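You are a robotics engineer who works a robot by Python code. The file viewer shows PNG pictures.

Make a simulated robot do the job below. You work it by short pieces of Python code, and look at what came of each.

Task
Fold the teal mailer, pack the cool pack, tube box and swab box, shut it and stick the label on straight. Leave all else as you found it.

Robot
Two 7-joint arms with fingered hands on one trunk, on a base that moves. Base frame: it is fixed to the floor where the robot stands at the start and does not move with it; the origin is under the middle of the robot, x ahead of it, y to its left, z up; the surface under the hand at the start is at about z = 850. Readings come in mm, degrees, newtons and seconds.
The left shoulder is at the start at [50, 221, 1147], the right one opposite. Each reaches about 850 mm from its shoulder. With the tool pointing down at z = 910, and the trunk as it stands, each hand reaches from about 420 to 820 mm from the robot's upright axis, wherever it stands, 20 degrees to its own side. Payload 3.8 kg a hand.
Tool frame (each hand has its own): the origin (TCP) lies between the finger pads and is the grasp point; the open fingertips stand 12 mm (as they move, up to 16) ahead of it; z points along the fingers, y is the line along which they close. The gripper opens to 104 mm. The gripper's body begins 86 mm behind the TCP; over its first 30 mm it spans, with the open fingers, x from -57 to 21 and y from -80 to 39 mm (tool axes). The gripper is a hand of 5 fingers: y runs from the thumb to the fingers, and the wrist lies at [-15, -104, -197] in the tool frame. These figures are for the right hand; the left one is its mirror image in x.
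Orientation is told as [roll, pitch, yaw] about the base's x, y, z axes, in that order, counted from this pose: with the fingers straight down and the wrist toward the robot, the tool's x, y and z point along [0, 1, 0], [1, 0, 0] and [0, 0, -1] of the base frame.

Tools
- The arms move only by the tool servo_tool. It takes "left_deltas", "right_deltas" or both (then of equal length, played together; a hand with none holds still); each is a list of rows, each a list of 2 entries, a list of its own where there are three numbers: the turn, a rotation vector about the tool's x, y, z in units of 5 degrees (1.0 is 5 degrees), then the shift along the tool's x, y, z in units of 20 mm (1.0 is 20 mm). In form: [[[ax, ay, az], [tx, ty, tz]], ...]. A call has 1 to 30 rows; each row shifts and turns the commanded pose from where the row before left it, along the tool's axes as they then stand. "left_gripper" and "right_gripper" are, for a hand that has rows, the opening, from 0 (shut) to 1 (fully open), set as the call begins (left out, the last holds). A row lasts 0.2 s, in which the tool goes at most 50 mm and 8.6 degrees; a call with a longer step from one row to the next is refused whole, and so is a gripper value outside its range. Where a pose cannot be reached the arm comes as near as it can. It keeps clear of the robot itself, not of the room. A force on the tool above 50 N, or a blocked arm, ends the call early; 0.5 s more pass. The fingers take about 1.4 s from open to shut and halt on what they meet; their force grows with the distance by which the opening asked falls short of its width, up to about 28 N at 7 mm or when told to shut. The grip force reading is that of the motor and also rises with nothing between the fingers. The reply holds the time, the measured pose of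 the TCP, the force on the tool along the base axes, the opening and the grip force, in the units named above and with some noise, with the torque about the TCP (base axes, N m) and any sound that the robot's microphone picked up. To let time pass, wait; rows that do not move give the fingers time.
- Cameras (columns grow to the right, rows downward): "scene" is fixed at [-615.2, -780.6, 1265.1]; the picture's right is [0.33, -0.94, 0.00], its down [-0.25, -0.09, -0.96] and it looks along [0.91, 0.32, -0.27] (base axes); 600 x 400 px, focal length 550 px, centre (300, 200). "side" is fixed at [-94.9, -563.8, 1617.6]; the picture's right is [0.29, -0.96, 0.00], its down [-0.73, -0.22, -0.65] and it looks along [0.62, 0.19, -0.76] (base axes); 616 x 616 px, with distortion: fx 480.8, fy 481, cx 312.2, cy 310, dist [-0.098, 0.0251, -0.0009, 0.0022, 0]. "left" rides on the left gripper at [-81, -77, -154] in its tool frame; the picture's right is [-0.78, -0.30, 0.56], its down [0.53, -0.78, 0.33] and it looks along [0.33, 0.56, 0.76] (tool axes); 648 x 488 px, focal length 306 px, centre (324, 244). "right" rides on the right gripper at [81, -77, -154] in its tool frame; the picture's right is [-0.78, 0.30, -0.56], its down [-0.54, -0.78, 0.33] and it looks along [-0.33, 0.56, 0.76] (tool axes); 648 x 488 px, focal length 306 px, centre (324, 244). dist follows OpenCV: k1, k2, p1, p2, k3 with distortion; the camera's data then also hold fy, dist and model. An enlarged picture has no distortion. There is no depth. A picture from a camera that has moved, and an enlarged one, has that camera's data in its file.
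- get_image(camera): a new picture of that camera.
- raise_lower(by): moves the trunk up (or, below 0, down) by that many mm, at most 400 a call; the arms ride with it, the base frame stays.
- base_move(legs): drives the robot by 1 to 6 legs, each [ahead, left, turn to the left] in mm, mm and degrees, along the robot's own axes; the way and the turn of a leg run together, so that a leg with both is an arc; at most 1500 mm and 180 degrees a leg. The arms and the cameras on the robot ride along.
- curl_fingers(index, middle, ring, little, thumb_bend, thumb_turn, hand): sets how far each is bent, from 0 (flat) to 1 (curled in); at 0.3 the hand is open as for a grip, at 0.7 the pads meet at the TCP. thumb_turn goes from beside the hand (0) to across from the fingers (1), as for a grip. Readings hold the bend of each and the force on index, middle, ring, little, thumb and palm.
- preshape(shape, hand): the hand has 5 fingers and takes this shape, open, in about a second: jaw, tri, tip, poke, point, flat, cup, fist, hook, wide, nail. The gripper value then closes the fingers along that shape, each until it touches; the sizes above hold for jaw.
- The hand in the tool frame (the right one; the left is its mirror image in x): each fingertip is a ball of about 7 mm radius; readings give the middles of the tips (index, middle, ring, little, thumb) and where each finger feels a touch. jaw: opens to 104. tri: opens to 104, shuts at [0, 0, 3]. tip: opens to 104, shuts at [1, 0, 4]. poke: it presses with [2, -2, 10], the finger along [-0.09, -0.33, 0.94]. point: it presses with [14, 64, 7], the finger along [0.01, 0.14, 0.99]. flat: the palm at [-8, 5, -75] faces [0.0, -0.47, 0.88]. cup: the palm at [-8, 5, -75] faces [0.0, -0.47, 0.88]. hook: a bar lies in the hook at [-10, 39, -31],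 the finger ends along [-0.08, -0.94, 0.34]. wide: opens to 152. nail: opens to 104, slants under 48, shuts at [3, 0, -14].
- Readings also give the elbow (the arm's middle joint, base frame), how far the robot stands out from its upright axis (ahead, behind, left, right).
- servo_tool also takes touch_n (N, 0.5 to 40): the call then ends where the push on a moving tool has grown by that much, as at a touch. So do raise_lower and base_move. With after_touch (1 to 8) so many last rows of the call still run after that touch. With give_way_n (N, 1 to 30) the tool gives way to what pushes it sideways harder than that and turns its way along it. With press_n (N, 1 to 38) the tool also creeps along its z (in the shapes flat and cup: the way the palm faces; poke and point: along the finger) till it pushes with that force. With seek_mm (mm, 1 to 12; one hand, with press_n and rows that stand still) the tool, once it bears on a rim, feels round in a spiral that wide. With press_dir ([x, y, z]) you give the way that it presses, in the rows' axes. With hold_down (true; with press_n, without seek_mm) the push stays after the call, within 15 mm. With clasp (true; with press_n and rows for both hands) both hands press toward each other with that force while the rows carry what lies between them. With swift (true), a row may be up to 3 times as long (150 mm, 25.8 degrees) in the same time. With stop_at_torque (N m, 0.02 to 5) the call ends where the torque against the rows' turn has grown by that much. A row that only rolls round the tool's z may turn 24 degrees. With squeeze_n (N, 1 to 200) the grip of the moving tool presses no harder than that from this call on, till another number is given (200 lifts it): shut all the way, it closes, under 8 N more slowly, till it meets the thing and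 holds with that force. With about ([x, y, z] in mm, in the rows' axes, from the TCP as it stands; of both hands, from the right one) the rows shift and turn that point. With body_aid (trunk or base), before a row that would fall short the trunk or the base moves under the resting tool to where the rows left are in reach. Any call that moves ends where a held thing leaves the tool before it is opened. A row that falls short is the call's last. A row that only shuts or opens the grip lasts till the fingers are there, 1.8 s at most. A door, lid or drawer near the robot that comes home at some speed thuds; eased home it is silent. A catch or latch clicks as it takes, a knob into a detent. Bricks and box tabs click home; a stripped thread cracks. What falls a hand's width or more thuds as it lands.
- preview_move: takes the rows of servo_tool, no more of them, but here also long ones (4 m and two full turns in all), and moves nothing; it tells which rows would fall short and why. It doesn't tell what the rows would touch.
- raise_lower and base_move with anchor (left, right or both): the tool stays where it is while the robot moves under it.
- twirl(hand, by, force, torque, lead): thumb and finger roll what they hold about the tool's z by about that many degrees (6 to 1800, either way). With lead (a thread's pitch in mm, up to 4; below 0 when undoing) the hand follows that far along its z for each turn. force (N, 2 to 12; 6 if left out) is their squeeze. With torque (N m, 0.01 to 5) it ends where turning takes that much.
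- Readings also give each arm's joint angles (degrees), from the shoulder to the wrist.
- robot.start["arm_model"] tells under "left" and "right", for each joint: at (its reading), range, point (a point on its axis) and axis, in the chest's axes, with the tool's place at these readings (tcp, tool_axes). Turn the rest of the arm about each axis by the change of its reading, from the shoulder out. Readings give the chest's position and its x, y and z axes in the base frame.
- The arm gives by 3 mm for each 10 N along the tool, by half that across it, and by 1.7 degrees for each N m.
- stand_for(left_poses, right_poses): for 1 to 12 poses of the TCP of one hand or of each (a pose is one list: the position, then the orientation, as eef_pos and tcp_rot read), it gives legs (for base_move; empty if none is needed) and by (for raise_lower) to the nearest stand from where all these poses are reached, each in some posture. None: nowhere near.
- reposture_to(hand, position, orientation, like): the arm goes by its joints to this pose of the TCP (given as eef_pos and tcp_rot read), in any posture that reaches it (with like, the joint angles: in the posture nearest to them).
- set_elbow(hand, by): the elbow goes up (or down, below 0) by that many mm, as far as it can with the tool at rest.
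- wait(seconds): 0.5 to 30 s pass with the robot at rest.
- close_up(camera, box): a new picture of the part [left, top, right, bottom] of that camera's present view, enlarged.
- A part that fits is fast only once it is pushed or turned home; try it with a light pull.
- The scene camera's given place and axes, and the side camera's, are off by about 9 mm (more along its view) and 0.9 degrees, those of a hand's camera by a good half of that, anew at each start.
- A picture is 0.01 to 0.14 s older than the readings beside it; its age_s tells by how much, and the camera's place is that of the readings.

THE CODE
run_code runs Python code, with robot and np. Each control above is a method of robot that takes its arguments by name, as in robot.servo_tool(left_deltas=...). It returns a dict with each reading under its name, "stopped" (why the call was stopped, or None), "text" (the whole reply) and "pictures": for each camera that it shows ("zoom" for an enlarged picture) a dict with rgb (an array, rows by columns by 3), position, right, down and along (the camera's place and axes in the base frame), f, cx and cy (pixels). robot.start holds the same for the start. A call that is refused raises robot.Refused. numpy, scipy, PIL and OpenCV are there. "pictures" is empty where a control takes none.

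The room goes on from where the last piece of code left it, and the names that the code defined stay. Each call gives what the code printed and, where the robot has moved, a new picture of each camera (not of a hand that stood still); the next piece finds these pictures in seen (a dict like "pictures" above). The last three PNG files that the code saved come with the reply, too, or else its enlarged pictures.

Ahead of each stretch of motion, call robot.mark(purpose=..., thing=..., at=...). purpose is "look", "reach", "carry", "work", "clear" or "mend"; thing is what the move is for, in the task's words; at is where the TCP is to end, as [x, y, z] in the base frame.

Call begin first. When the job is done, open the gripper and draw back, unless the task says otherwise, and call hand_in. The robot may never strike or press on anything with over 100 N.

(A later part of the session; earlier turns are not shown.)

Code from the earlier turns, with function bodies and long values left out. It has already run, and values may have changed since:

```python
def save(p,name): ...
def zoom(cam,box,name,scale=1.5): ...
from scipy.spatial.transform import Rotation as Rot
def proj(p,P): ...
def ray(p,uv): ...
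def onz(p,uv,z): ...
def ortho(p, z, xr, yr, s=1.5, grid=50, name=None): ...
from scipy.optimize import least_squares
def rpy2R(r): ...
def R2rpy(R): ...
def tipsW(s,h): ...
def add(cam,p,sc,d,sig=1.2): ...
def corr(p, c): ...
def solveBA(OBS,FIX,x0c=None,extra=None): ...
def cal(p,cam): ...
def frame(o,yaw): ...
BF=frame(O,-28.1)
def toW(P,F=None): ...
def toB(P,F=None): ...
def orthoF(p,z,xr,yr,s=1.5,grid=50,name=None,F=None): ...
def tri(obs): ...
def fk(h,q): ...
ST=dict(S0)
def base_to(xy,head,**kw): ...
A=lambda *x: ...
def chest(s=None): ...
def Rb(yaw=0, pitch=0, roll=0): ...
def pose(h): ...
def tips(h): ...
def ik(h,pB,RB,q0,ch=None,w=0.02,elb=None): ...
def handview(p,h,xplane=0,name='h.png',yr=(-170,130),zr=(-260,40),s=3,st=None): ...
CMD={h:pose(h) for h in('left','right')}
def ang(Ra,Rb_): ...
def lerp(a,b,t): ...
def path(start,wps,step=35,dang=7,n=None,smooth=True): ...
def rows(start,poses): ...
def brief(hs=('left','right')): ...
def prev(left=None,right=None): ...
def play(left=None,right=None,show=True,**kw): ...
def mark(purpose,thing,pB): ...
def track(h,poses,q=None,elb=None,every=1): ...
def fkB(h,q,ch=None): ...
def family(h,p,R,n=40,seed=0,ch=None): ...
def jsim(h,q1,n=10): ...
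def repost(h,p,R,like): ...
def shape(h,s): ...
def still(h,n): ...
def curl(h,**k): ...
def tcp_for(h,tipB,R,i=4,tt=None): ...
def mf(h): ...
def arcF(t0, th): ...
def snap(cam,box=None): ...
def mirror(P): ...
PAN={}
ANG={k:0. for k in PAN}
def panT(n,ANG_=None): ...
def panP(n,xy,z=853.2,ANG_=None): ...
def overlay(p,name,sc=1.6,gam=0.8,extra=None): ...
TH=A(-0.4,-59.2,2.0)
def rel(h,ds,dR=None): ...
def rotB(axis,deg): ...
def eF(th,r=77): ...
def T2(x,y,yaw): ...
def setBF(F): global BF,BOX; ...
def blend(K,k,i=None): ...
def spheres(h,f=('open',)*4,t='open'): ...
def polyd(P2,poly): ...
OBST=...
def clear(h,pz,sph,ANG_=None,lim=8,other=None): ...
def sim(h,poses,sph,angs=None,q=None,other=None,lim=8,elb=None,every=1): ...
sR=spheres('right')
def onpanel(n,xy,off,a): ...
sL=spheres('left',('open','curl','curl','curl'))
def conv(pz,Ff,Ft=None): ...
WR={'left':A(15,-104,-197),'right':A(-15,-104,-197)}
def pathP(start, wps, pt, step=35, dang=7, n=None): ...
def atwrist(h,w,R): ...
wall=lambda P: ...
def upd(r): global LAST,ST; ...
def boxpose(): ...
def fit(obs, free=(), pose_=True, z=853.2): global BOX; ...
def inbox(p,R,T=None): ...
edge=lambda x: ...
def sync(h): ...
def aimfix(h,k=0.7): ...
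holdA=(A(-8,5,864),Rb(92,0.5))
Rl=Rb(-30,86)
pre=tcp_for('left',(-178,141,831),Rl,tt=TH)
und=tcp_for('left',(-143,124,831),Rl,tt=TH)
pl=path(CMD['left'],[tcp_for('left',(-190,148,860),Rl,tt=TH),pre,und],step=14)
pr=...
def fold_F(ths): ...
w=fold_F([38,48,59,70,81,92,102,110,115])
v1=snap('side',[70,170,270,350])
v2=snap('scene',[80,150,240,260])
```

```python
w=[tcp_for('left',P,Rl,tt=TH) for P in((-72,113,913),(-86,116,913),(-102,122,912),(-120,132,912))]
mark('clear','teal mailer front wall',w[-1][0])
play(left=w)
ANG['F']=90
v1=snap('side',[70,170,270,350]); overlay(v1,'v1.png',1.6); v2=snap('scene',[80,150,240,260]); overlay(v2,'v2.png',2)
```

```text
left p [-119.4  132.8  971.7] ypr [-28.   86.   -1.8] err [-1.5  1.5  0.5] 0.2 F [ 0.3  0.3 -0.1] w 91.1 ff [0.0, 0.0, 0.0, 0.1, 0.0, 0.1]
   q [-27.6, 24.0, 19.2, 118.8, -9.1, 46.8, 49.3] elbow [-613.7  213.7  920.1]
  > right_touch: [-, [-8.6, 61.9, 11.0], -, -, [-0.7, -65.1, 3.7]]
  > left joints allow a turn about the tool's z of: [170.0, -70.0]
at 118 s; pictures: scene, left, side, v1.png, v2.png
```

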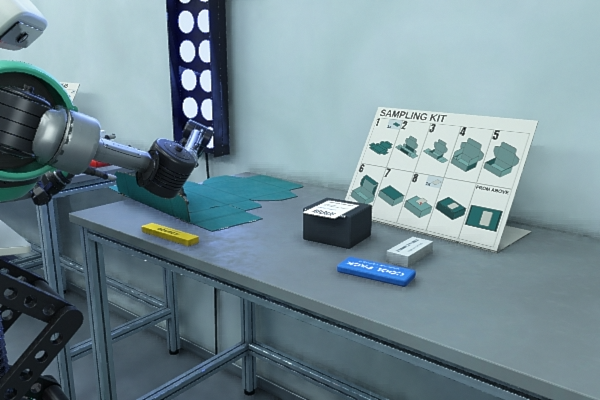

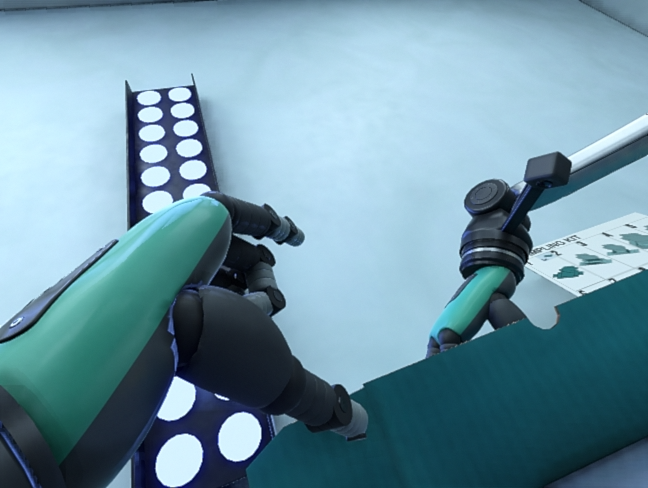

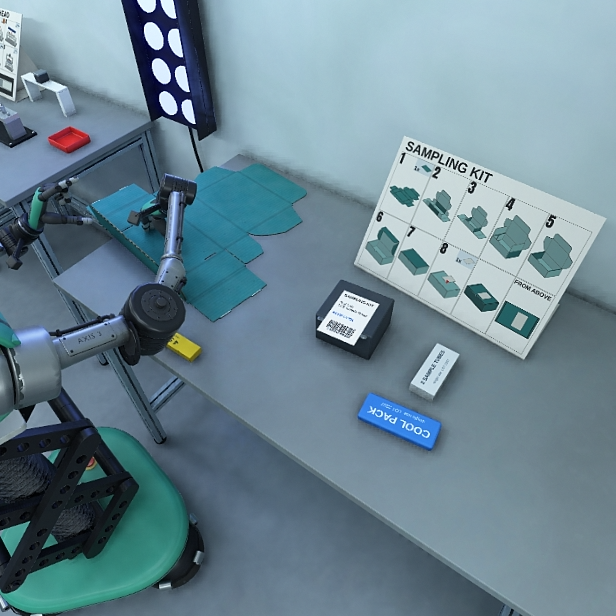

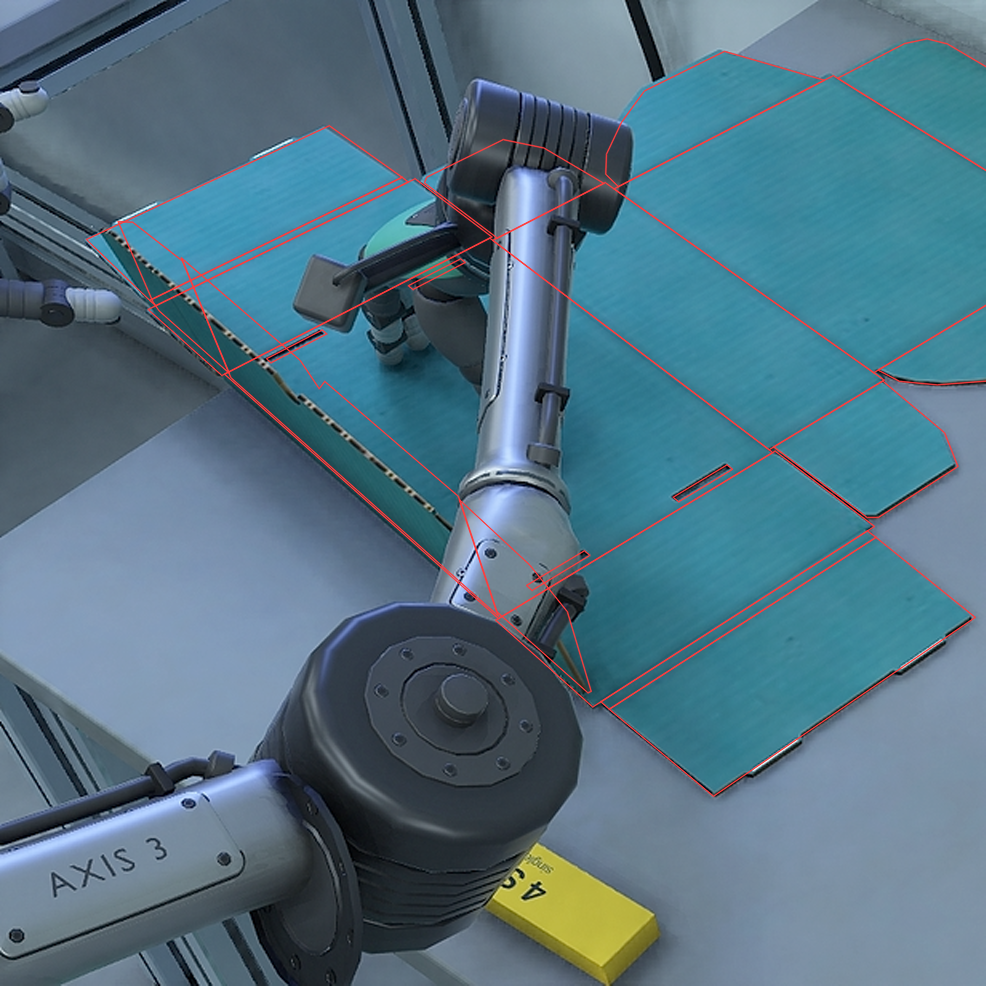

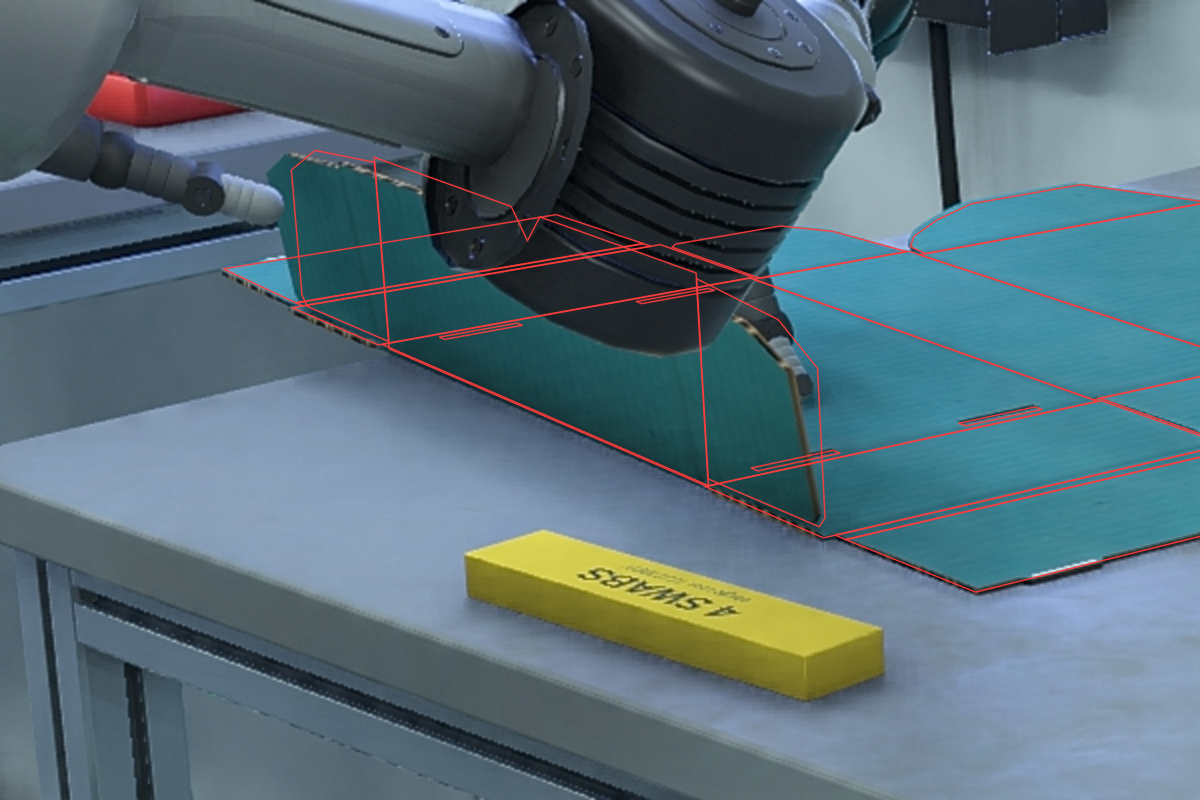

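```python
fit([(v1,1.6,{('F',-159,-11,851.7):(299,398),('eFL',-141,201,851.7):(101,233)}),(v2,2,{('eFR',-141,-201,851.7):(790,368),('eFL',-141,201,851.7):(268,173),('eFL',-153,177,851.7):(289,154)})],['F'],pose_=False)
print(ST['time'])
print(clear('right',pose('right'),sR,{**ANG,'F':128},lim=10))
```

```text
box [0. 0. 0.] {'F': np.float64(81.8)} res px [ 2. -3. -0. -3.  1.  7. -0.  2. -2.  2.]
117.0
i3~base+:1 m3~base+:-0 r3~base+:4 t2~base+:-5 i1~F+:2 i2~F+:6 t2~table:-1
at 118 s; pictures: none, as the robot has not moved
```

```python
def fold_F(ths,rho=60):
    return [tcp_for('left',onpanel('F',(-82-rho,111),6.0,{'F':th}),Rl,tt=TH) for th in ths]
w=[tcp_for('left',(-106,120,910),Rl,tt=TH)]+fold_F([85,97,108,117,123,126])
mark('work','teal mailer front wall',w[-1][0])
play(left=w+[w[-1]]*2); print(tips('left')[4],mf('left'),mf('right'))
v2a=snap('scene',[80,150,240,260]); ANG['F']=125; overlay(v2a,'v1.png',2)
w=[tcp_for('left',P,Rl,tt=TH) for P in((-66,112,910),(-84,116,913),(-104,128,916))]
mark('clear','teal mailer front wall',w[-1][0])
play(left=w,show=False)
ANG['F']=90; v2=snap('scene',[80,150,240,260]); overlay(v2,'v2.png',2)
```

```text
left p [-51.1 111.6 963.9] ypr [-24.7  85.7  -5.3] err [-1.5  1.3  0.9] 0.5 F [-3.8 -1.7  1.7] w 92.6 ff [0.0, 0.0, 0.0, 0.0, 3.6, 0.0]
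   q [-12.8, 25.7, 9.8, 110.1, -10.8, 41.6, 47.9] elbow [-547.5  214.5  894.9]
  > left_mean force: [-4.13, 1.21, 1.25]
  > left_touch: [-, -, -, -, [5.2, -64.5, 3.5]]
  > right_mean force: [0.34, -0.79, 20.84]
  > right_touch: [-, [-7.7, 61.8, 11.5], -, -, [0.0, -63.2, 3.9]]
  > left joints allow a turn about the tool's z of: [220.0, -80.0]
[-54.4 111.6 906.5] [-4.2 -0.9  1.3] [ 0.7 -0.5 20.8]
at 123 s; pictures: scene, left, side, v1.png, v2.png
```

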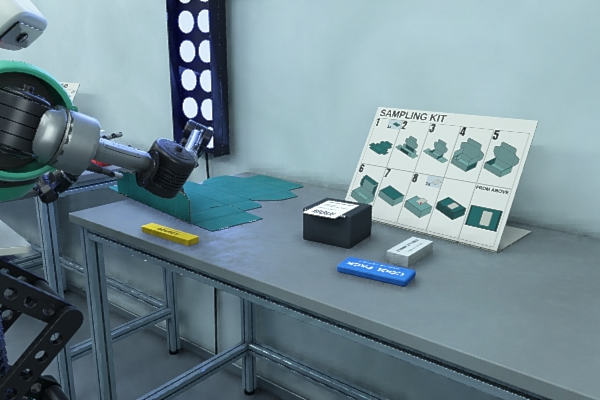

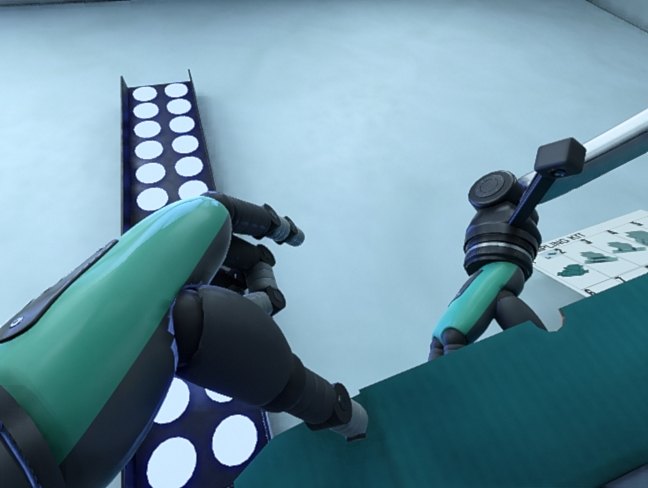

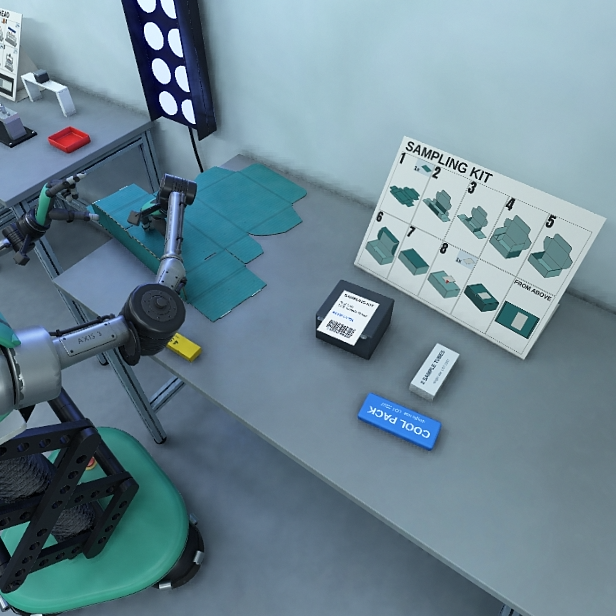

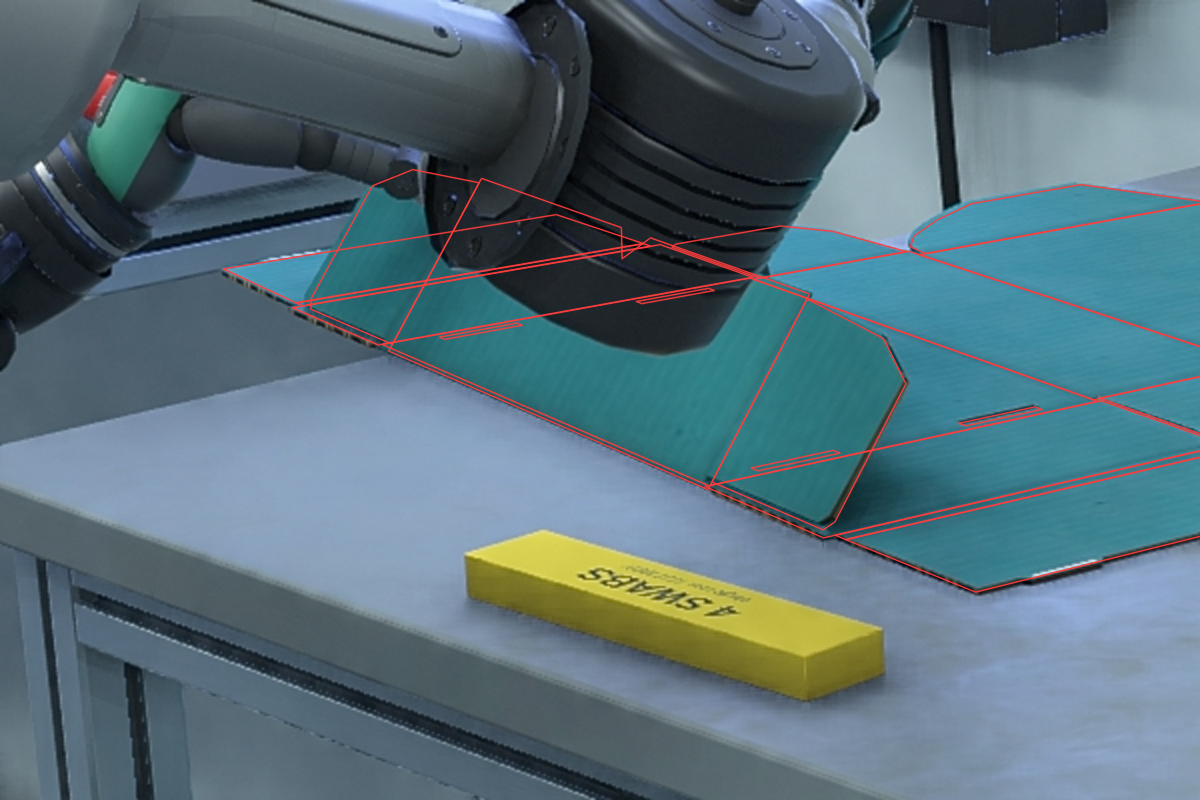

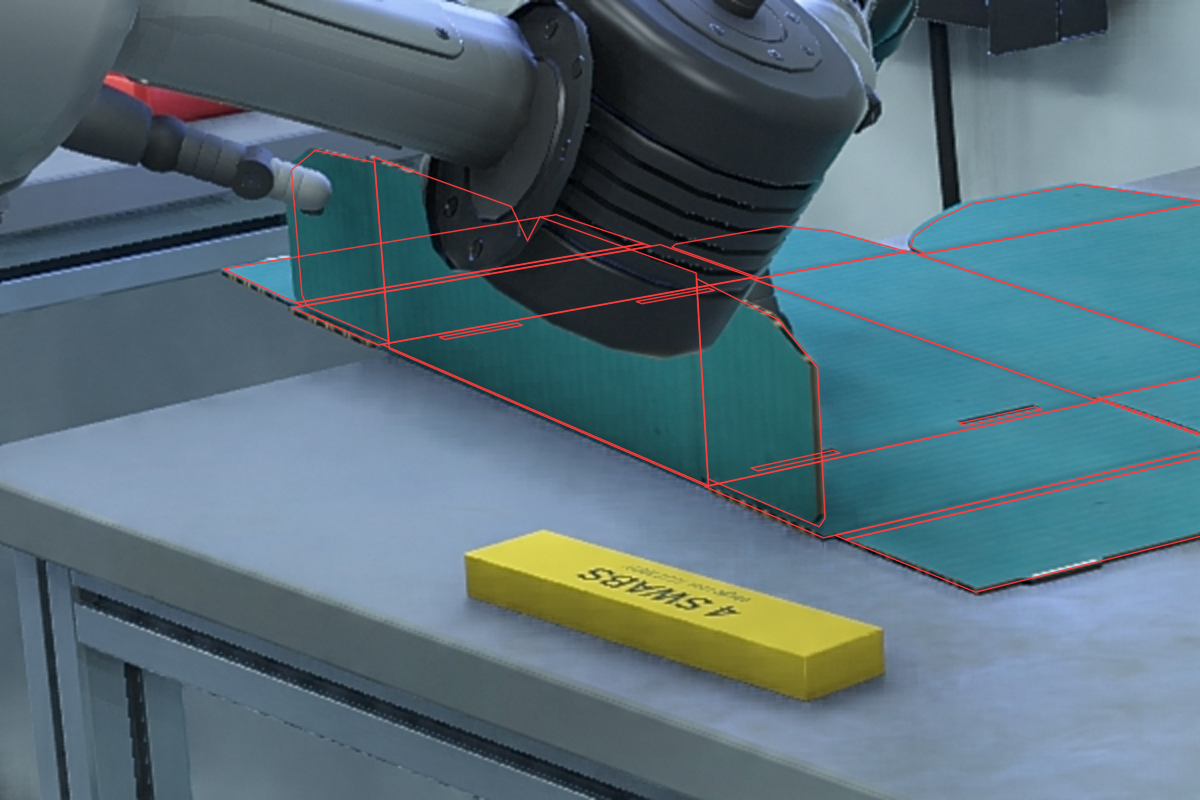

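```python
ANG['F']=90.
def Rthumb(gam,rho,sig=0,h='left'):
    # left hand, thumb pointing to -y, turned gam toward +x, dipped sig; fingers ahead, rolled down by rho
    at=A(0,-0.243,0.970); bt=A(0,0.970,0.243); Mt=np.stack([np.cross(bt,at),bt,at],1)
    a=A(0,-1,0); b=A(np.cos(np.radians(rho)),0,-np.sin(np.radians(rho)))
    Q=rotB((0,0,1),gam)@rotB((1,0,0),sig); a=Q@a; b=Q@b
    R=np.stack([np.cross(b,a),b,a],1)@Mt.T; U,_,Vt=np.linalg.svd(R); return U@Vt
holdB=(A(-60,0,863),Rb(15,-2))
print(clear('right',holdB,sR,{**ANG,'B':127},lim=14))
ch0=chest(); _chest=chest
def planB():
    W=[];AN=[]
    def ad(P,g,r,s,a): W.append(tcp_for('left',P,Rthumb(g,r,s),tt=TH)); AN.append(a)
    ad((228,205,838),38,42,0,{}); ad((234,182,838),38,42,0,{}); ad((232,181,861),36,40,0,{'B':6}); ad((218,152,862),27,38,0,{'B':7.5})
    for th,xf in((10,205),(20,200),(35,200),(55,200),(80,200),(105,200),(125,200)):
        ad(onpanel('dL',(xf,133),8.5,{'B':th}),np.interp(th,[10,60],[20,0]),35,0,{'B':th})
    return W,AN
W,AN=planB()
for dz in(0,-100):
    chest=lambda s=None,dz=dz:(ch0[0]+A(0,0,dz),ch0[1])
    print(dz); sim('left',W,sL,AN,q=A(70,30,-50,30,-30,0,-60),other=(sR,holdB))
chest=_chest
```

```text
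i3~base+:-2 m3~base+:-3 r3~base+:1 t0~F-:1 t1~F-:6 palm~lid+:14 wrist~tuck+:8 m3~table:-0
0
0 [251. 244. 800.] q [  69   24  -56   11  -56   23 -132] e11 el [-236  181 1027] flange~iL+:-20 wrist~iL+:-10
1 [257. 221. 800.] q [  70   22  -58   11  -55   21 -130] e9 el [-232  171 1026] flange~iL+:-19 wrist~iL+:-13 t2~dL-:5 t2~table:4
2 [257. 220. 824.] q [  71   23  -57   11  -55   24 -134] e3 el [-230  175 1035] flange~iL+:-1 wrist~iL+:7 t2~dL-:-2 t2~table:8
3 [250. 187. 827.] q [  70   22  -50   11  -56   31 -144] e4 el [-229  173 1034] flange~iL+:-1 wrist~iL+:5 t1~dL-:-4 t2~dL-:-3 t2~table:3
4 [243. 164. 832.] q [  70   22  -45   11  -56   36 -153] e5 el [-229  172 1034] flange~iL+:-2 wrist~iL+:4 t1~dL-:-4 t2~dL-:-3 t1~table:4
5 [236. 161. 851.] q [  72   23  -45   11  -57   41 -153] e2 el [-228  177 1042] t1~dL-:-5 t2~dL-:-4 i3~table:1
6 [226. 157. 879.] q [  74   24  -46   11  -59   49 -153] e1 el [-225  184 1055] t1~dL-:-6 t2~dL-:-4 i3~table:-5
7 [202. 151. 910.] q [  72   32  -48   24  -60   55 -149] e0 el [-242  217 1052] t1~dL-:-4 t2~dL-:-3
8 [157. 149. 933.] q [  63   48  -49   54  -59   49 -136] e0 el [-300  283 1038] t1~dL-:-3 t2~dL-:-2
9 [106. 149. 935.] q [  53   60  -48   73  -56   43 -132] e0 el [-352  324 1043] l2~eBL-:-1 l3~eBL-:-3 t1~dL-:-3 t2~dL-:-2
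10 [ 68. 149. 920.] q [  45   67  -46   83  -51   38 -134] e0 el [-386  343 1051] r1~eBL-:1 r2~eBL-:-7 r3~eBL-:-7 l1~eBL+:-4 l2~eBL+:-3 l3~eBL+:3 t1~dL-:-3 t2~dL-:-2
-100
0 [251. 244. 800.] q [ 78  42 -80  41 -68  21 -94] e0 el [-263  259  969] flange~iL+:-20 wrist~iL+:-10
1 [257. 221. 800.] q [ 80  41 -84  42 -71  18 -87] e0 el [-258  253  973] flange~iL+:-19 wrist~iL+:-13 t2~dL-:5 t2~table:4
2 [257. 220. 824.] q [ 81  43 -83  45 -71  19 -89] e0 el [-261  261  981] flange~iL+:-1 wrist~iL+:7 t2~dL-:-2 t2~table:8
3 [250. 187. 827.] q [  77   42  -73   44  -64   25 -108] e0 el [-261  255  968] flange~iL+:-1 wrist~iL+:5 t1~dL-:-4 t2~dL-:-3 t2~table:3
4 [243. 164. 832.] q [  74   40  -67   43  -59   29 -122] e0 el [-261  252  960] flange~iL+:-2 wrist~iL+:4 t1~dL-:-4 t2~dL-:-3 t1~table:4
5 [236. 161. 851.] q [  76   41  -65   43  -58   34 -125] e0 el [-261  255  967] t1~dL-:-5 t2~dL-:-4 i3~table:1
6 [226. 157. 879.] q [  78   41  -64   41  -56   43 -129] e0 el [-257  254  979] t1~dL-:-6 t2~dL-:-4 i3~table:-5
7 [202. 151. 910.] q [  81   43  -63   42  -55   52 -133] e0 el [-259  262  990] t1~dL-:-4 t2~dL-:-3
8 [157. 149. 933.] q [  78   55  -63   61  -54   50 -125] e0 el [-302  307  994] t1~dL-:-3 t2~dL-:-2
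9 [106. 149. 935.] q [  74   67  -63   79  -53   44 -121] e0 el [-353  341 1001] l2~eBL-:-1 l3~eBL-:-3 t1~dL-:-3 t2~dL-:-2
10 [ 68. 149. 920.] q [  69   75  -64   89  -49   39 -123] e0 el [-389  358 1008] r1~eBL-:1 r2~eBL-:-7 r3~eBL-:-7 l1~eBL+:-4 l2~eBL+:-3 l3~eBL+:3 t1~dL-:-3 t2~dL-:-2
at 123 s; pictures: none, as the robot has not moved
```

```python
def sdist(W,r,ANG_,pans,obst=('table','lamp')):
    D={}
    for n in pans:
        T=panT(n,ANG_); L=(W-T[:3,3])@T[:3,:3]; D[n]=np.hypot(polyd(L[:,:2],PAN[n][3]),np.maximum(abs(L[:,2]-851.7)-1.5,0))-r
    for n in obst:
        poly,z0,z1=OBST[n]; D[n]=np.hypot(polyd(W[:,:2],toB(poly)[:,:2]),np.maximum(np.maximum(z0-W[:,2],W[:,2]-z1),0))-r
    return D
def optor(h,P,Rs,AN,sph,tt,pans,allow,marg=7,sh=None,dmax=595,ws=0.25,w0=0.03,other=None,obst=('table','lamp'),dmin=275):
    # P: tip points; Rs: first orientations; allow: {(part,panel): margin}
    N,S,r=sph; sh=fkB(h,ST[h+'_joint angles'])[2][1] if sh is None else sh; n=len(P)
    M={k:np.array([allow.get((p,k),marg) for p in N],float) for k in list(pans)+list(obst)}
    AA=[{**ANG,**a} for a in AN]
    if other: W2=other[1][0]+other[0][1]@other[1][1].T
    def one(i,v):
        R=Rot.from_rotvec(np.radians(v)).as_matrix()@Rs[i]; p=np.array(P[i])-R@tt; W=p+S@R.T
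        D=sdist(W,r,AA[i],pans,obst); pen=np.max([np.maximum(M[k]-D[k],0) for k in D],0)
        if other: pen=np.maximum(pen,np.maximum(15-(np.linalg.norm(W[:,None]-W2,axis=2)-other[0][2]).min(1)+r,0))
        d=np.linalg.norm(p+R@WR[h]-sh)
        return R,np.r_[pen,max(d-dmax,0)*0.7,max(dmin-d,0)*0.7,w0*v]
    cache={}
    def f(x):
        o=[]
        for i in range(n):
            k=(i,)+tuple(x[3*i:3*i+3])
            if k not in cache: cache[k]=one(i,x[3*i:3*i+3])
            o.append(cache[k])
        return np.concatenate([a[1] for a in o]+[ws*np.degrees(Rot.from_matrix(o[i][0].T@o[i+1][0]).as_rotvec()) for i in range(n-1)])
    s=least_squares(f,np.zeros(3*n),diff_step=None,max_nfev=60,x_scale=5)
    return [tcp_for(h,P[i],one(i,s.x[3*i:3*i+3])[0],tt=tt) for i in range(n)]
W,AN=planB(); P=[w[0]+w[1]@TH for w in W]
shL=fkB('left',ST['left_joint angles'])[2][1]
P[0]=A(250,205,838); P[1]=A(248,183,838); P[2]=A(246,182,861); P[3]=A(228,152,863)
for i,xf in zip(range(4,11),(215,212,210,210,210,210,210)): P[i]=onpanel('dL',(xf,133),8.5,AN[i])
allow={('t2','dL'):-1,('t1','dL'):-1,('t2','lid'):-1,('t2','table'):3,('t1','table'):3}
WB=optor('left',P,[Rthumb(15,35)]*11,AN,sL,TH,['base','B','lid','dL','eBL','oL','iL','eFL','tuck'],allow,sh=shL+A(15,0,-120),other=(sR,holdB))
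chest=lambda s=None:(ch0[0]+BF[:3,:3]@A(15,0,-120),ch0[1])
sim('left',WB,sL,AN,q=A(78,42,-80,41,-68,21,-94),other=(sR,holdB),lim=6)
chest=_chest
for w in WB: print(np.round(w[1]@A(0,-0.243,0.970),2).tolist(),np.round(w[1]@A(0,0.970,0.243),2).tolist(),np.round(w[0]+w[1]@WR['left']))
```

```text
0 [265. 246. 798.] q [ 87  44 -92  45 -83  27 -68] e0 el [-244  265  982] 
1 [265. 222. 797.] q [ 86  43 -89  46 -80  28 -73] e0 el [-242  261  977] t2~dL-:5 t2~table:3
2 [266. 218. 818.] q [ 84  44 -84  45 -74  29 -81] e0 el [-245  264  975] t2~dL-:-1 t2~table:7
3 [254. 180. 818.] q [ 79  43 -74  45 -64  34 -96] e0 el [-247  261  959] t1~dL-:-3 t2~dL-:-2 t1~table:2
4 [244. 162. 824.] q [ 79  46 -76  52 -67  32 -96] e0 el [-256  273  962] t1~dL-:-4 t2~dL-:-2 t1~table:4
5 [242. 163. 851.] q [  77   49  -72   59  -65   24 -101] e0 el [-269  286  957] t1~dL-:-4 t2~dL-:-3 i3~table:4
6 [238. 153. 888.] q [  70   42  -52   47  -50   38 -135] e0 el [-257  263  934] t1~dL-:-2 t2~dL-:-1 i3~table:7
7 [213. 148. 925.] q [  71   45  -50   50  -48   45 -140] e0 el [-264  274  943] t1~dL-:-1 t2~dL-:-0
8 [166. 145. 954.] q [  68   55  -48   65  -47   46 -139] e0 el [-299  308  949] t1~dL-:-1 t2~dL-:-0
9 [112. 144. 959.] q [  60   66  -46   80  -43   42 -142] e0 el [-346  340  957] t1~dL-:-1 t2~dL-:-0
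10 [ 72. 143. 947.] q [  52   74  -42   90  -37   38 -151] e0 el [-383  358  968] t1~dL-:-0 t2~dL-:-1
[0.67, -0.74, -0.1] [0.45, 0.51, -0.73] [ 78. 286. 913.]
[0.62, -0.78, -0.08] [0.48, 0.46, -0.75] [ 81. 276. 911.]
[0.6, -0.8, -0.01] [0.53, 0.4, -0.75] [ 80. 285. 921.]
[0.47, -0.88, 0.08] [0.59, 0.25, -0.77] [ 78. 283. 910.]
[0.41, -0.91, 0.04] [0.64, 0.26, -0.73] [ 71. 270. 915.]
[0.4, -0.91, 0.1] [0.74, 0.26, -0.62] [ 57. 270. 916.]
[0.19, -0.96, 0.19] [0.88, 0.08, -0.47] [ 70. 297. 915.]
[0.05, -0.99, 0.16] [0.91, -0.02, -0.41] [ 64. 312. 946.]
[-0.05, -0.99, 0.1] [0.93, -0.08, -0.36] [ 30. 320. 976.]
[-0.09, -1.0, 0.03] [0.95, -0.09, -0.31] [-19. 323. 986.]
[-0.12, -0.99, -0.04] [0.96, -0.1, -0.26] [-55. 324. 978.]
at 123 s; pictures: none, as the robot has not moved
```

```python
mark('reach','teal mailer back wall',WB[0][0])
upd(robot.raise_lower(by=-120,anchor='both')); brief()
print(toB(ST['chest position']),ST['chest axes'],ST['trunk travel left (down, up)'])
shL=fkB('left',ST['left_joint angles'])[2][1]; print(shL)
overlay(snap('side',[70,140,350,350]),'v1.png',1.6)
```

```text
left p [-103.1  130.4  975.8] ypr [-28.1  86.   -1.7] err [-1.1  3.1  0.6] 0.2 F [-0.1 -0.5 -0.4] w 96.2 ff [0.1, 0.1, 0.0, 0.0, 0.1, 0.0]
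   q [-26.7, 28.6, 36.9, 141.5, -3.1, 30.0, 60.7] elbow [-595.3  240.   817.9]
right p [ -9.9   8.3 861.1] ypr [91.8  3.  -0.5] err [-0.3  1.9 -0.4] 0.7 F [ 2.   2.7 21.4] w 102.0 ff [0.1, 15.0, 0.1, 0.1, 6.6, 0.0]
   q [89.5, 6.3, -58.6, 80.0, 82.8, -77.8, -27.2] elbow [-156.1 -364.1  930.6]
  > right_touch: [-, [-8.0, 63.1, 11.6], -, -, [-1.6, -64.1, 3.3]]
[-475.3 -136.3 1023.5] [[0.8369, -0.4515, -0.3096], [0.4749, 0.8801, 0.0002], [0.2724, -0.1472, 0.9509]] [-105.0, 352.0]
[-436.7   84.7 1011.4]
at 125 s; pictures: scene, side, v1.png
```

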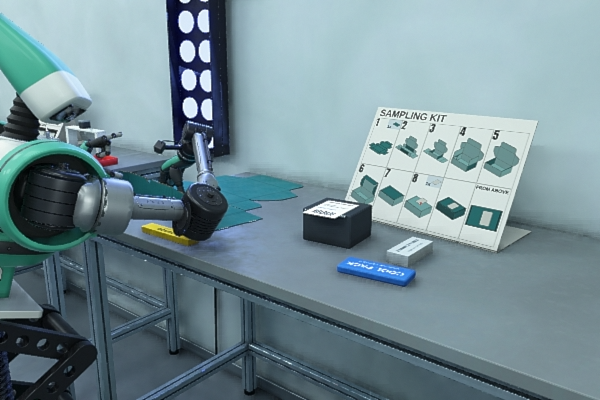

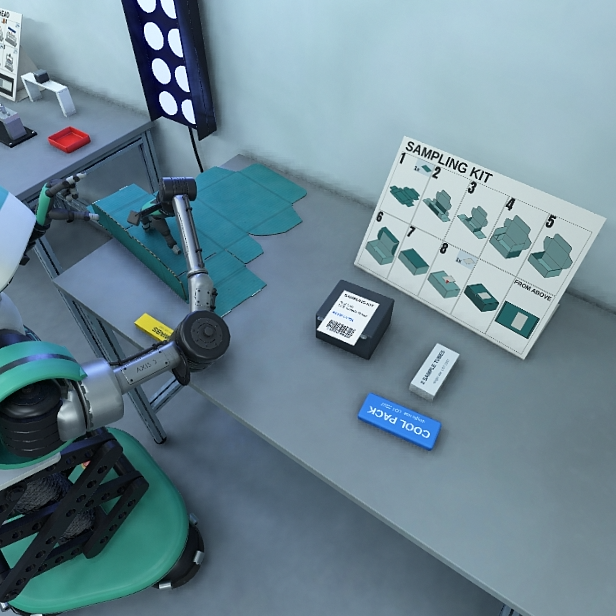

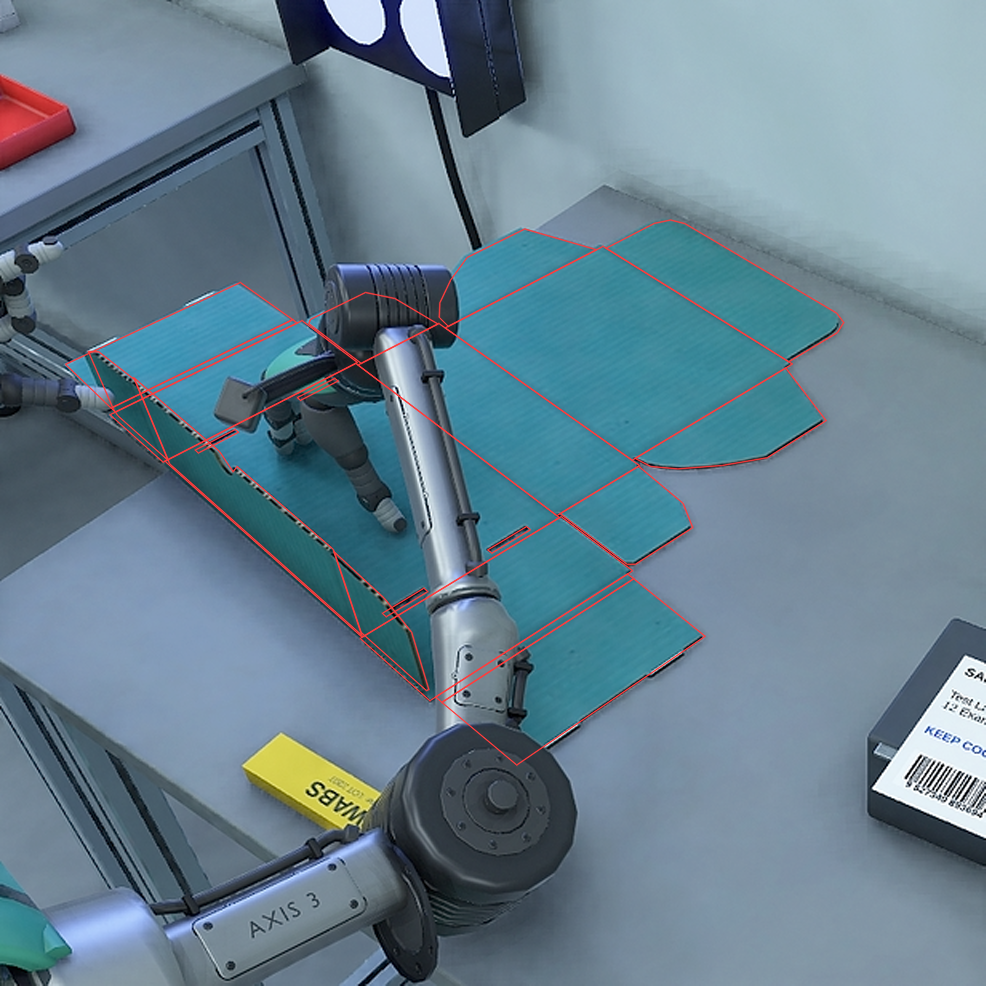

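```python
mark('work','teal mailer',pose('right')[0])
upd(robot.set_elbow(hand='right',by=100)); brief(['right'])
sync('left'); aimfix('right',0.55)
P[0]=A(236,203,838); P[1]=A(235,180,838); P[2]=A(234,179.5,861); P[3]=A(222,152,864)
WB=optor('left',P,[Rthumb(12,35)]*11,AN,sL,TH,['base','B','lid','dL','eBL','oL','iL','eFL','tuck'],allow,other=(sR,holdB),dmax=600,marg=9)
Rmid=lerp(CMD['left'],WB[0],0.45)[1]
pl=path(CMD['left'],[tcp_for('left',(-125,215,950),lerp(CMD['left'],WB[0],0.12)[1],tt=TH),tcp_for('left',(0,265,985),Rmid,tt=TH),tcp_for('left',(190,235,930),WB[0][1],tt=TH),tcp_for('left',(232,212,875),WB[0][1],tt=TH),WB[0]],step=35)
q=sim('left',pl,sL,every=2,lim=15)
sim('left',WB,sL,AN,q=q,other=(sR,holdB),lim=6)
pr=path(CMD['right'],[((-10,5,885),Rb(90,2)),((-25,3,955),Rb(68,0)),((-55,0,955),Rb(25,-2)),(holdB[0]+[0,0,40],holdB[1]),(holdB[0]+[0,0,6],holdB[1])],n=len(pl))
sim('right',pr,sR,every=2,lim=10)
print(prev(pl+WB[1:],pr+[pr[-1]]*10).split('\n')[0])
```

```text
right p [ -9.4   8.6 861. ] ypr [91.8  3.4 -0.5] err [ 0.2  2.2 -0.5] 1.1 F [ 1.9  2.  20.9] w 102.0 ff [0.0, 16.3, 0.1, 0.1, 5.3, 0.0]
   q [111.8, 13.2, -86.8, 80.4, 110.6, -57.9, -29.3] elbow [-143.5 -395.9 1023.7]
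  > right_touch: [-, [-8.1, 62.2, 10.8], -, -, [0.4, -64.3, 5.1]]
0 [-105.  162.  986.] q [-30  30  45 141   1  29  68] e0 el [-602  249  830] 
2 [-111.  227. 1006.] q [-38  33  59 137   8  28  83] e0 el [-616  267  866] 
4 [ -66.  249. 1008.] q [-38  43  61 132  14  17  91] e0 el [-587  305  887] 
6 [ -22.  272. 1010.] q [-41  54  64 126  21   8 100] e0 el [-554  339  920] 
8 [  23.  295. 1011.] q [-53  66  74 118  28   4 112] e0 el [-517  364  969] 
10 [ 60. 297. 997.] q [-45  73  68 112  94  -7  57] e0 el [-481  372  971] 
12 [ 92. 290. 974.] q [-47  81  67 107  89 -12  76] e0 el [-447  378  988] 
14 [125. 283. 951.] q [-48  89  66  99  99 -16  79] e0 el [-408  377 1005] 
16 [157. 276. 928.] q [-51  98  66  89 115 -21  77] e0 el [-366  370 1019] 
18 [190. 269. 905.] q [-58 108  69  76 131 -29  75] e0 el [-320  355 1024] 
20 [223. 260. 879.] q [-65 118  72  60 143 -38  73] e0 el [-270  328 1017] 
22 [260. 239. 827.] q [-66 130  59  49 164 -33  61] e5 el [-225  290 1012] 
23 [264. 231. 794.] q [-66 131  55  52 164 -28  63] e15 el [-222  287 1011] 
0 [264. 231. 794.] q [-66 131  55  52 164 -28  63] e15 el [-222  287 1011] 
1 [264. 206. 793.] q [-66 133  55  53 164 -29  63] e16 el [-217  283 1011] t2~dL-:5 t2~table:2
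2 [264. 203. 816.] q [-66 132  58  51 164 -32  62] e13 el [-219  284 1012] t2~dL-:-2 t2~table:6
3 [252. 175. 818.] q [-66 130  60  57 164 -30  62] e6 el [-224  290 1012] t1~dL-:-3 t2~dL-:-2 t2~table:3
4 [245. 163. 825.] q [-58 128  51  69 159 -17  66] e0 el [-235  299 1034] t1~dL-:-5 t2~dL-:-3 t1~table:5
5 [243. 163. 852.] q [-62 123  60  74 158 -11  59] e0 el [-252  314 1022] t1~dL-:-5 t2~dL-:-3 i3~table:6
6 [239. 153. 889.] q [-66 122  71  71 164 -21  43] e22 el [-256  318 1014] t1~dL-:-2 t2~dL-:-1 i3~table:9
7 [214. 148. 926.] q [-66 119  76  71 164 -30  37] e19 el [-268  327 1016] t1~dL-:-1 t2~dL-:-0
8 [167. 145. 955.] q [-66 111  80  79 164 -34  30] e9 el [-300  346 1015] t1~dL-:-1 t2~dL-:-0
9 [113. 144. 960.] q [-66 102  81  91 164 -33  24] e1 el [-346  365 1011] t1~dL-:-1 t2~dL-:-0
10 [ 72. 143. 949.] q [-66  95  80  99 164 -33  17] e0 el [-380  373 1007] t1~dL-:-0 t2~dL-:-1
0 [-10.   7. 868.] q [113  13 -87  81 111 -59 -27] e0 el [-146 -397 1031] i3~base+:8 m3~base+:7 t2~base+:3 t2~table:6
2 [-13.   5. 898.] q [117  14 -87  83 110 -59 -20] e0 el [-149 -400 1052] 
4 [-18.   4. 922.] q [122  15 -88  86 108 -59  -8] e0 el [-154 -404 1074] 
6 [-23.   3. 945.] q [126  15 -89  88 105 -59   3] e0 el [-161 -405 1097] 
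8 [-28.   3. 955.] q [130  15 -91  90 103 -59  14] e0 el [-167 -406 1114] 
10 [-33.   2. 955.] q [133  15 -93  93  99 -59  26] e0 el [-172 -406 1127] 
12 [-38.   2. 955.] q [136  15 -95  95  97 -60  37] e0 el [-178 -403 1139] 
14 [-44.   1. 955.] q [139  13 -96  97  94 -62  47] e0 el [-184 -397 1151] 
16 [-49.   1. 955.] q [141  12 -97  98  93 -64  57] e0 el [-189 -390 1162] 
18 [-54.   0. 955.] q [144  10 -98  98  93 -67  66] e0 el [-195 -380 1172] 
20 [-58.   0. 925.] q [ 144    8 -102  101   89  -68   77] e0 el [-194 -369 1172] 
22 [-60.   0. 888.] q [ 143    6 -105  103   86  -67   85] e0 el [-189 -358 1165] 
23 [-60.   0. 869.] q [ 141    5 -107  103   83  -66   87] e0 el [-185 -355 1159] i3~base+:4 m3~base+:3 r3~base+:7 t0~F-:3 t1~F-:6 m3~table:6
Traceback (most recent call last):
  File "code52", line 13, in <module>
    print(prev(pl+WB[1:],pr+[pr[-1]]*10).split('\n')[0])
          ~~~~^^^^^^^^^^^^^^^^^^^^^^^^^^
  File "code17", line 31, in prev
    return robot.preview_move(**kw)['text']
           ~~~~~~~~~~~~~~~~~~^^^^^^
Refused: the rows must be a list of 1 to 30 entries
at 129 s; pictures: scene, side
```

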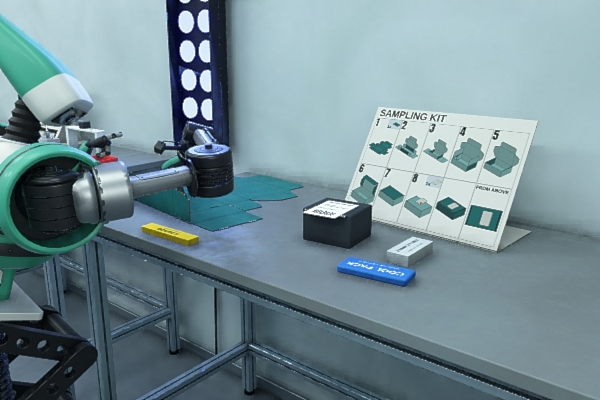

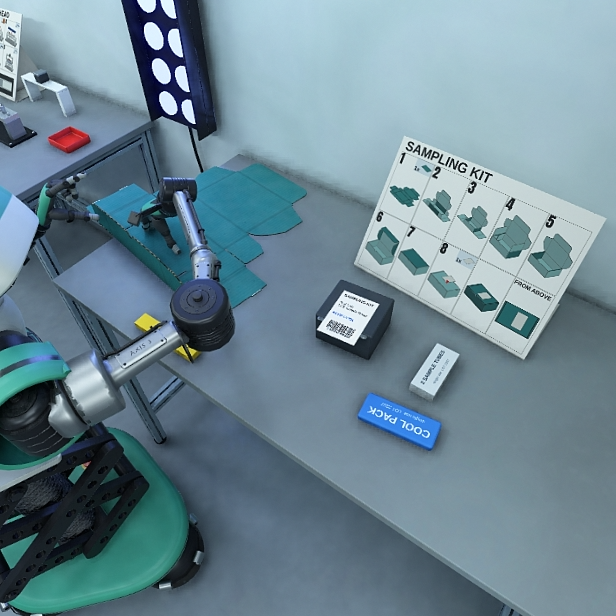

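```python
def jpath(h,q0,q1,sph,n=10,lim=25,other=None):
    for t in np.linspace(0,1,n+1):
        p,R,pts=fkB(h,q0+(q1-q0)*t); print(round(t,1),'tcp',np.round(p),'wrist',np.round(pts[5]),'elbow',np.round(pts[3]),clear(h,(p,R),sph,lim=lim,other=other))
out=tcp_for('left',(-125,205,965),CMD['left'][1],tt=TH)
q0=sim('left',path(CMD['left'],[out]),sL,lim=15)
hovB=tcp_for('left',(190,245,950),WB[0][1],tt=TH)
for like in (A(85,55,-75,70,-75,25,-80),A(85,55,-75,70,105,-25,100)):
    q1,e,pts=ik('left',hovB[0],hovB[1],like,elb=990,w=0.005); print(q1,e,pts[3])
    jpath('left',q0,q1,sL)
    sim('left',path(hovB,[WB[0]])+WB,sL,q=q1,lim=-20,every=2)
```

```text
0 [-109.  155.  992.] q [-29  29  45 141  -1  31  65] e0 el [-598  247  826] 
1 [-116.  180. 1008.] q [-30  31  51 140   1  33  70] e0 el [-602  254  835] 
2 [-123.  204. 1024.] q [-32  32  58 137   3  35  74] e0 el [-604  261  845] 
[ 99.9  63.2 -77.6  59.6 -58.   46.8 -98.3] 0.0009328055200721055 [-276.9  332.2  989.8]
0.0 tcp [-123.  204. 1024.] wrist [-292.  319.  934.] elbow [-604.  261.  845.] 
0.1 tcp [ -73.  205. 1000.] wrist [-241.  317.  903.] elbow [-554.  270.  813.] 
0.2 tcp [-19. 187. 979.] wrist [-183.  303.  883.] elbow [-500.  277.  795.] t0~eFL+:23
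0.3 tcp [ 34. 155. 964.] wrist [-127.  282.  874.] elbow [-446.  284.  792.] t0~eFL+:18 palm~eFL+:-4 flange~eFL-:-1 cam~eFL-:4 cam~oL-:0 flange~bL+:25 cam~bL-:10 flange~iL+:9 wrist~iL+:6 cam~iL+:11
0.4 tcp [ 80. 119. 953.] wrist [-76. 260. 874.] elbow [-395.  291.  801.] flange~eFL+:1 wrist~eFL+:10 palm~oL+:24 flange~oL+:7 wrist~oL+:11 cam~oL-:-10 flange~bL+:4 wrist~bL+:4 cam~bL-:-9 flange~iL+:-2 wrist~iL+:-27 cam~iL+:-4 cam~table:28
0.5 tcp [118.  89. 942.] wrist [-32. 243. 880.] elbow [-351.  297.  821.] wrist~eFL+:16 palm~oL+:18 flange~oL+:-0 wrist~oL+:-1 cam~oL-:-9 flange~bL+:-1 wrist~bL+:-6 cam~bL+:-5 flange~iL+:-1 wrist~iL+:-21 cam~iL+:2 palm~table:26
0.6 tcp [150.  74. 930.] wrist [  4. 239. 891.] elbow [-316.  303.  850.] i1~base+:10 m1~base+:23 palm~base+:7 i1~B+:9 i2~B+:25 m1~B+:23 palm~B+:6 palm~eBL+:12 cam~eBL-:8 palm~oL+:11 flange~oL+:4 wrist~oL+:3 cam~oL+:-3 flange~bL+:4 wrist~bL+:-1 cam~bL-:-8 flange~iL+:4 wrist~iL+:-10 cam~iL-:-10 palm~table:10
0.7 tcp [178.  82. 918.] wrist [ 32. 251. 908.] elbow [-291.  310.  884.] r1~base+:17 l1~base+:20 palm~base+:14 i1~B+:-8 i2~B+:-0 i3~B+:12 m1~B+:-3 m2~B+:18 r1~B+:7 l1~B+:19 palm~B+:-11 i1~lid+:-0 i2~lid+:0 i3~lid+:7 m1~lid+:20 m2~lid+:21 palm~lid+:14 i1~eBL+:-0 m1~eBL+:13 r1~eBL+:24 palm~eBL+:-7 flange~eBL+:13 palm~oL+:18 flange~oL+:11 wrist~oL+:24 flange~bL+:11 wrist~bL+:20 flange~iL+:12 wrist~iL+:7 cam~iL+:24 i1~dL+:16 palm~dL+:17 palm~table:-8
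0.8 tcp [201. 117. 907.] wrist [ 51. 280. 932.] elbow [-276.  317.  920.] m1~B+:11 m2~B+:16 r1~B+:1 r2~B+:7 l1~B+:3 l2~B+:8 palm~B+:6 i1~lid-:13 i2~lid+:-7 i3~lid+:-7 m1~lid+:7 m2~lid+:7 r1~lid+:5 r2~lid+:6 l1~lid+:13 l2~lid+:13 i1~eBL+:5 m1~eBL-:-10 m2~eBL+:17 r1~eBL+:-10 r2~eBL+:8 l1~eBL+:-5 l2~eBL+:9 palm~eBL-:-13 palm~oL+:21 flange~oL+:25 flange~bL+:24 flange~iL+:22 i1~dL-:-9 i2~dL-:-8 i3~dL+:-8 m1~dL+:-4 m2~dL+:2 r1~dL+:2 r2~dL+:5 l1~dL+:15 l2~dL+:15 palm~dL-:12 palm~table:-12
0.9 tcp [217. 181. 902.] wrist [ 57. 326. 962.] elbow [-272.  324.  957.] l1~eBL+:12 l2~eBL+:16 l3~eBL+:24 palm~eBL+:14 i2~dL+:12 i3~dL-:-4 i3~table:7
1.0 tcp [218. 273. 906.] wrist [ 48. 384. 999.] elbow [-277.  332.  990.] 
0 [229. 262. 878.] q [  97   60  -78   57  -57   44 -101] e0 el [-266  324  980] 
2 [252. 241. 822.] q [  92   53  -76   49  -54   41 -107] e0 el [-240  299  956] 
4 [264. 231. 794.] q [  89   47  -75   42  -52   40 -111] e0 el [-224  280  943] 
6 [264. 203. 816.] q [  91   47  -74   43  -51   43 -111] e0 el [-220  277  948] 
8 [245. 163. 825.] q [ 96  56 -86  69 -69  27 -87] e0 el [-251  311  968] 
10 [239. 153. 889.] q [  78   54  -57   65  -47   31 -129] e0 el [-258  305  924] 
12 [167. 145. 955.] q [  77   64  -51   78  -42   41 -137] e0 el [-298  338  945] 
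14 [ 72. 143. 949.] q [  64   84  -47   99  -26   34 -156] e0 el [-381  373  985] 
[ 99.9  63.2 -77.6  59.6 122.  -46.8  81.7] 0.0009331424254202076 [-276.9  332.2  989.8]
0.0 tcp [-123.  204. 1024.] wrist [-292.  319.  934.] elbow [-604.  261.  845.] 
0.1 tcp [ -70.  236. 1023.] wrist [-241.  317.  903.] elbow [-554.  270.  813.] 
0.2 tcp [  -6.  244. 1005.] wrist [-183.  303.  883.] elbow [-500.  277.  795.] 
0.3 tcp [ 61. 225. 981.] wrist [-127.  282.  874.] elbow [-446.  284.  792.] flange~iL+:2 wrist~iL+:6
0.4 tcp [122. 190. 953.] wrist [-76. 260. 874.] elbow [-395.  291.  801.] wrist~eFL+:11 flange~oL+:19 wrist~oL+:11 flange~bL+:14 wrist~bL+:5 palm~iL+:12 flange~iL+:-7 wrist~iL+:-27
0.5 tcp [168. 154. 925.] wrist [-32. 243. 880.] elbow [-351.  297.  821.] wrist~eFL+:17 l1~eBL+:24 l2~eBL+:20 l3~eBL+:20 palm~eBL+:13 palm~oL+:5 flange~oL+:2 wrist~oL+:-1 palm~bL+:2 flange~bL+:-1 wrist~bL+:-6 palm~iL+:1 flange~iL+:-8 wrist~iL+:-21
0.6 tcp [200. 132. 899.] wrist [  4. 239. 891.] elbow [-316.  303.  850.] r2~eBL+:24 r3~eBL+:15 l1~eBL-:19 l2~eBL+:12 l3~eBL+:1 palm~eBL+:-7 flange~eBL+:2 palm~oL+:-4 flange~oL+:-4 wrist~oL+:4 palm~bL+:-2 flange~bL+:-5 wrist~bL+:-1 palm~iL+:-0 flange~iL+:-6 wrist~iL+:-10 r1~dL+:10 r2~dL+:11 r3~dL+:14 l1~dL+:11 l2~dL+:11 l3~dL+:11 l2~table:3
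0.7 tcp [220. 134. 878.] wrist [ 32. 251. 908.] elbow [-291.  310.  884.] r3~eBL+:20 l3~eBL-:11 palm~eBL+:-5 flange~eBL+:4 palm~oL+:10 flange~oL+:4 wrist~oL+:24 palm~bL+:14 flange~bL+:3 wrist~bL+:20 palm~iL+:14 flange~iL+:1 wrist~iL+:7 i1~dL+:15 i2~dL+:9 i3~dL+:5 m1~dL+:1 m2~dL+:1 m3~dL+:10 r1~dL-:-6 r2~dL+:-7 r3~dL+:-5 l1~dL-:12 l2~dL-:5 l3~dL-:6 r2~table:-4
0.8 tcp [230. 161. 870.] wrist [ 51. 280. 932.] elbow [-276.  317.  920.] palm~eBL+:22 flange~iL+:19 i2~dL+:11 i3~dL-:-2 m1~dL+:15 m2~dL+:9 m3~dL+:11 r1~dL-:17 r2~dL-:12 r3~dL-:13 l2~dL-:24 l3~dL-:24 i3~table:3
0.9 tcp [229. 210. 879.] wrist [ 57. 326. 962.] elbow [-272.  324.  957.] 
1.0 tcp [218. 273. 906.] wrist [ 48. 384. 999.] elbow [-277.  332.  990.] 
0 [229. 262. 878.] q [ 97  60 -78  57 123 -44  79] e0 el [-266  324  980] 
2 [252. 241. 822.] q [ 92  53 -76  49 126 -41  73] e0 el [-240  299  956] 
4 [264. 231. 794.] q [ 89  47 -75  42 128 -40  69] e0 el [-224  280  943] 
6 [264. 203. 816.] q [ 91  47 -74  43 129 -43  69] e0 el [-220  277  948] 
8 [245. 163. 825.] q [ 96  56 -85  69 111 -27  93] e0 el [-251  311  968] 
10 [239. 153. 889.] q [ 78  54 -57  65 133 -31  51] e0 el [-258  305  924] 
12 [167. 145. 955.] q [ 77  64 -51  78 138 -41  43] e0 el [-298  338  945] 
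14 [ 72. 143. 949.] q [ 64  84 -47  99 154 -34  24] e0 el [-381  373  985]
at 129 s; pictures: none, as the robot has not moved
```

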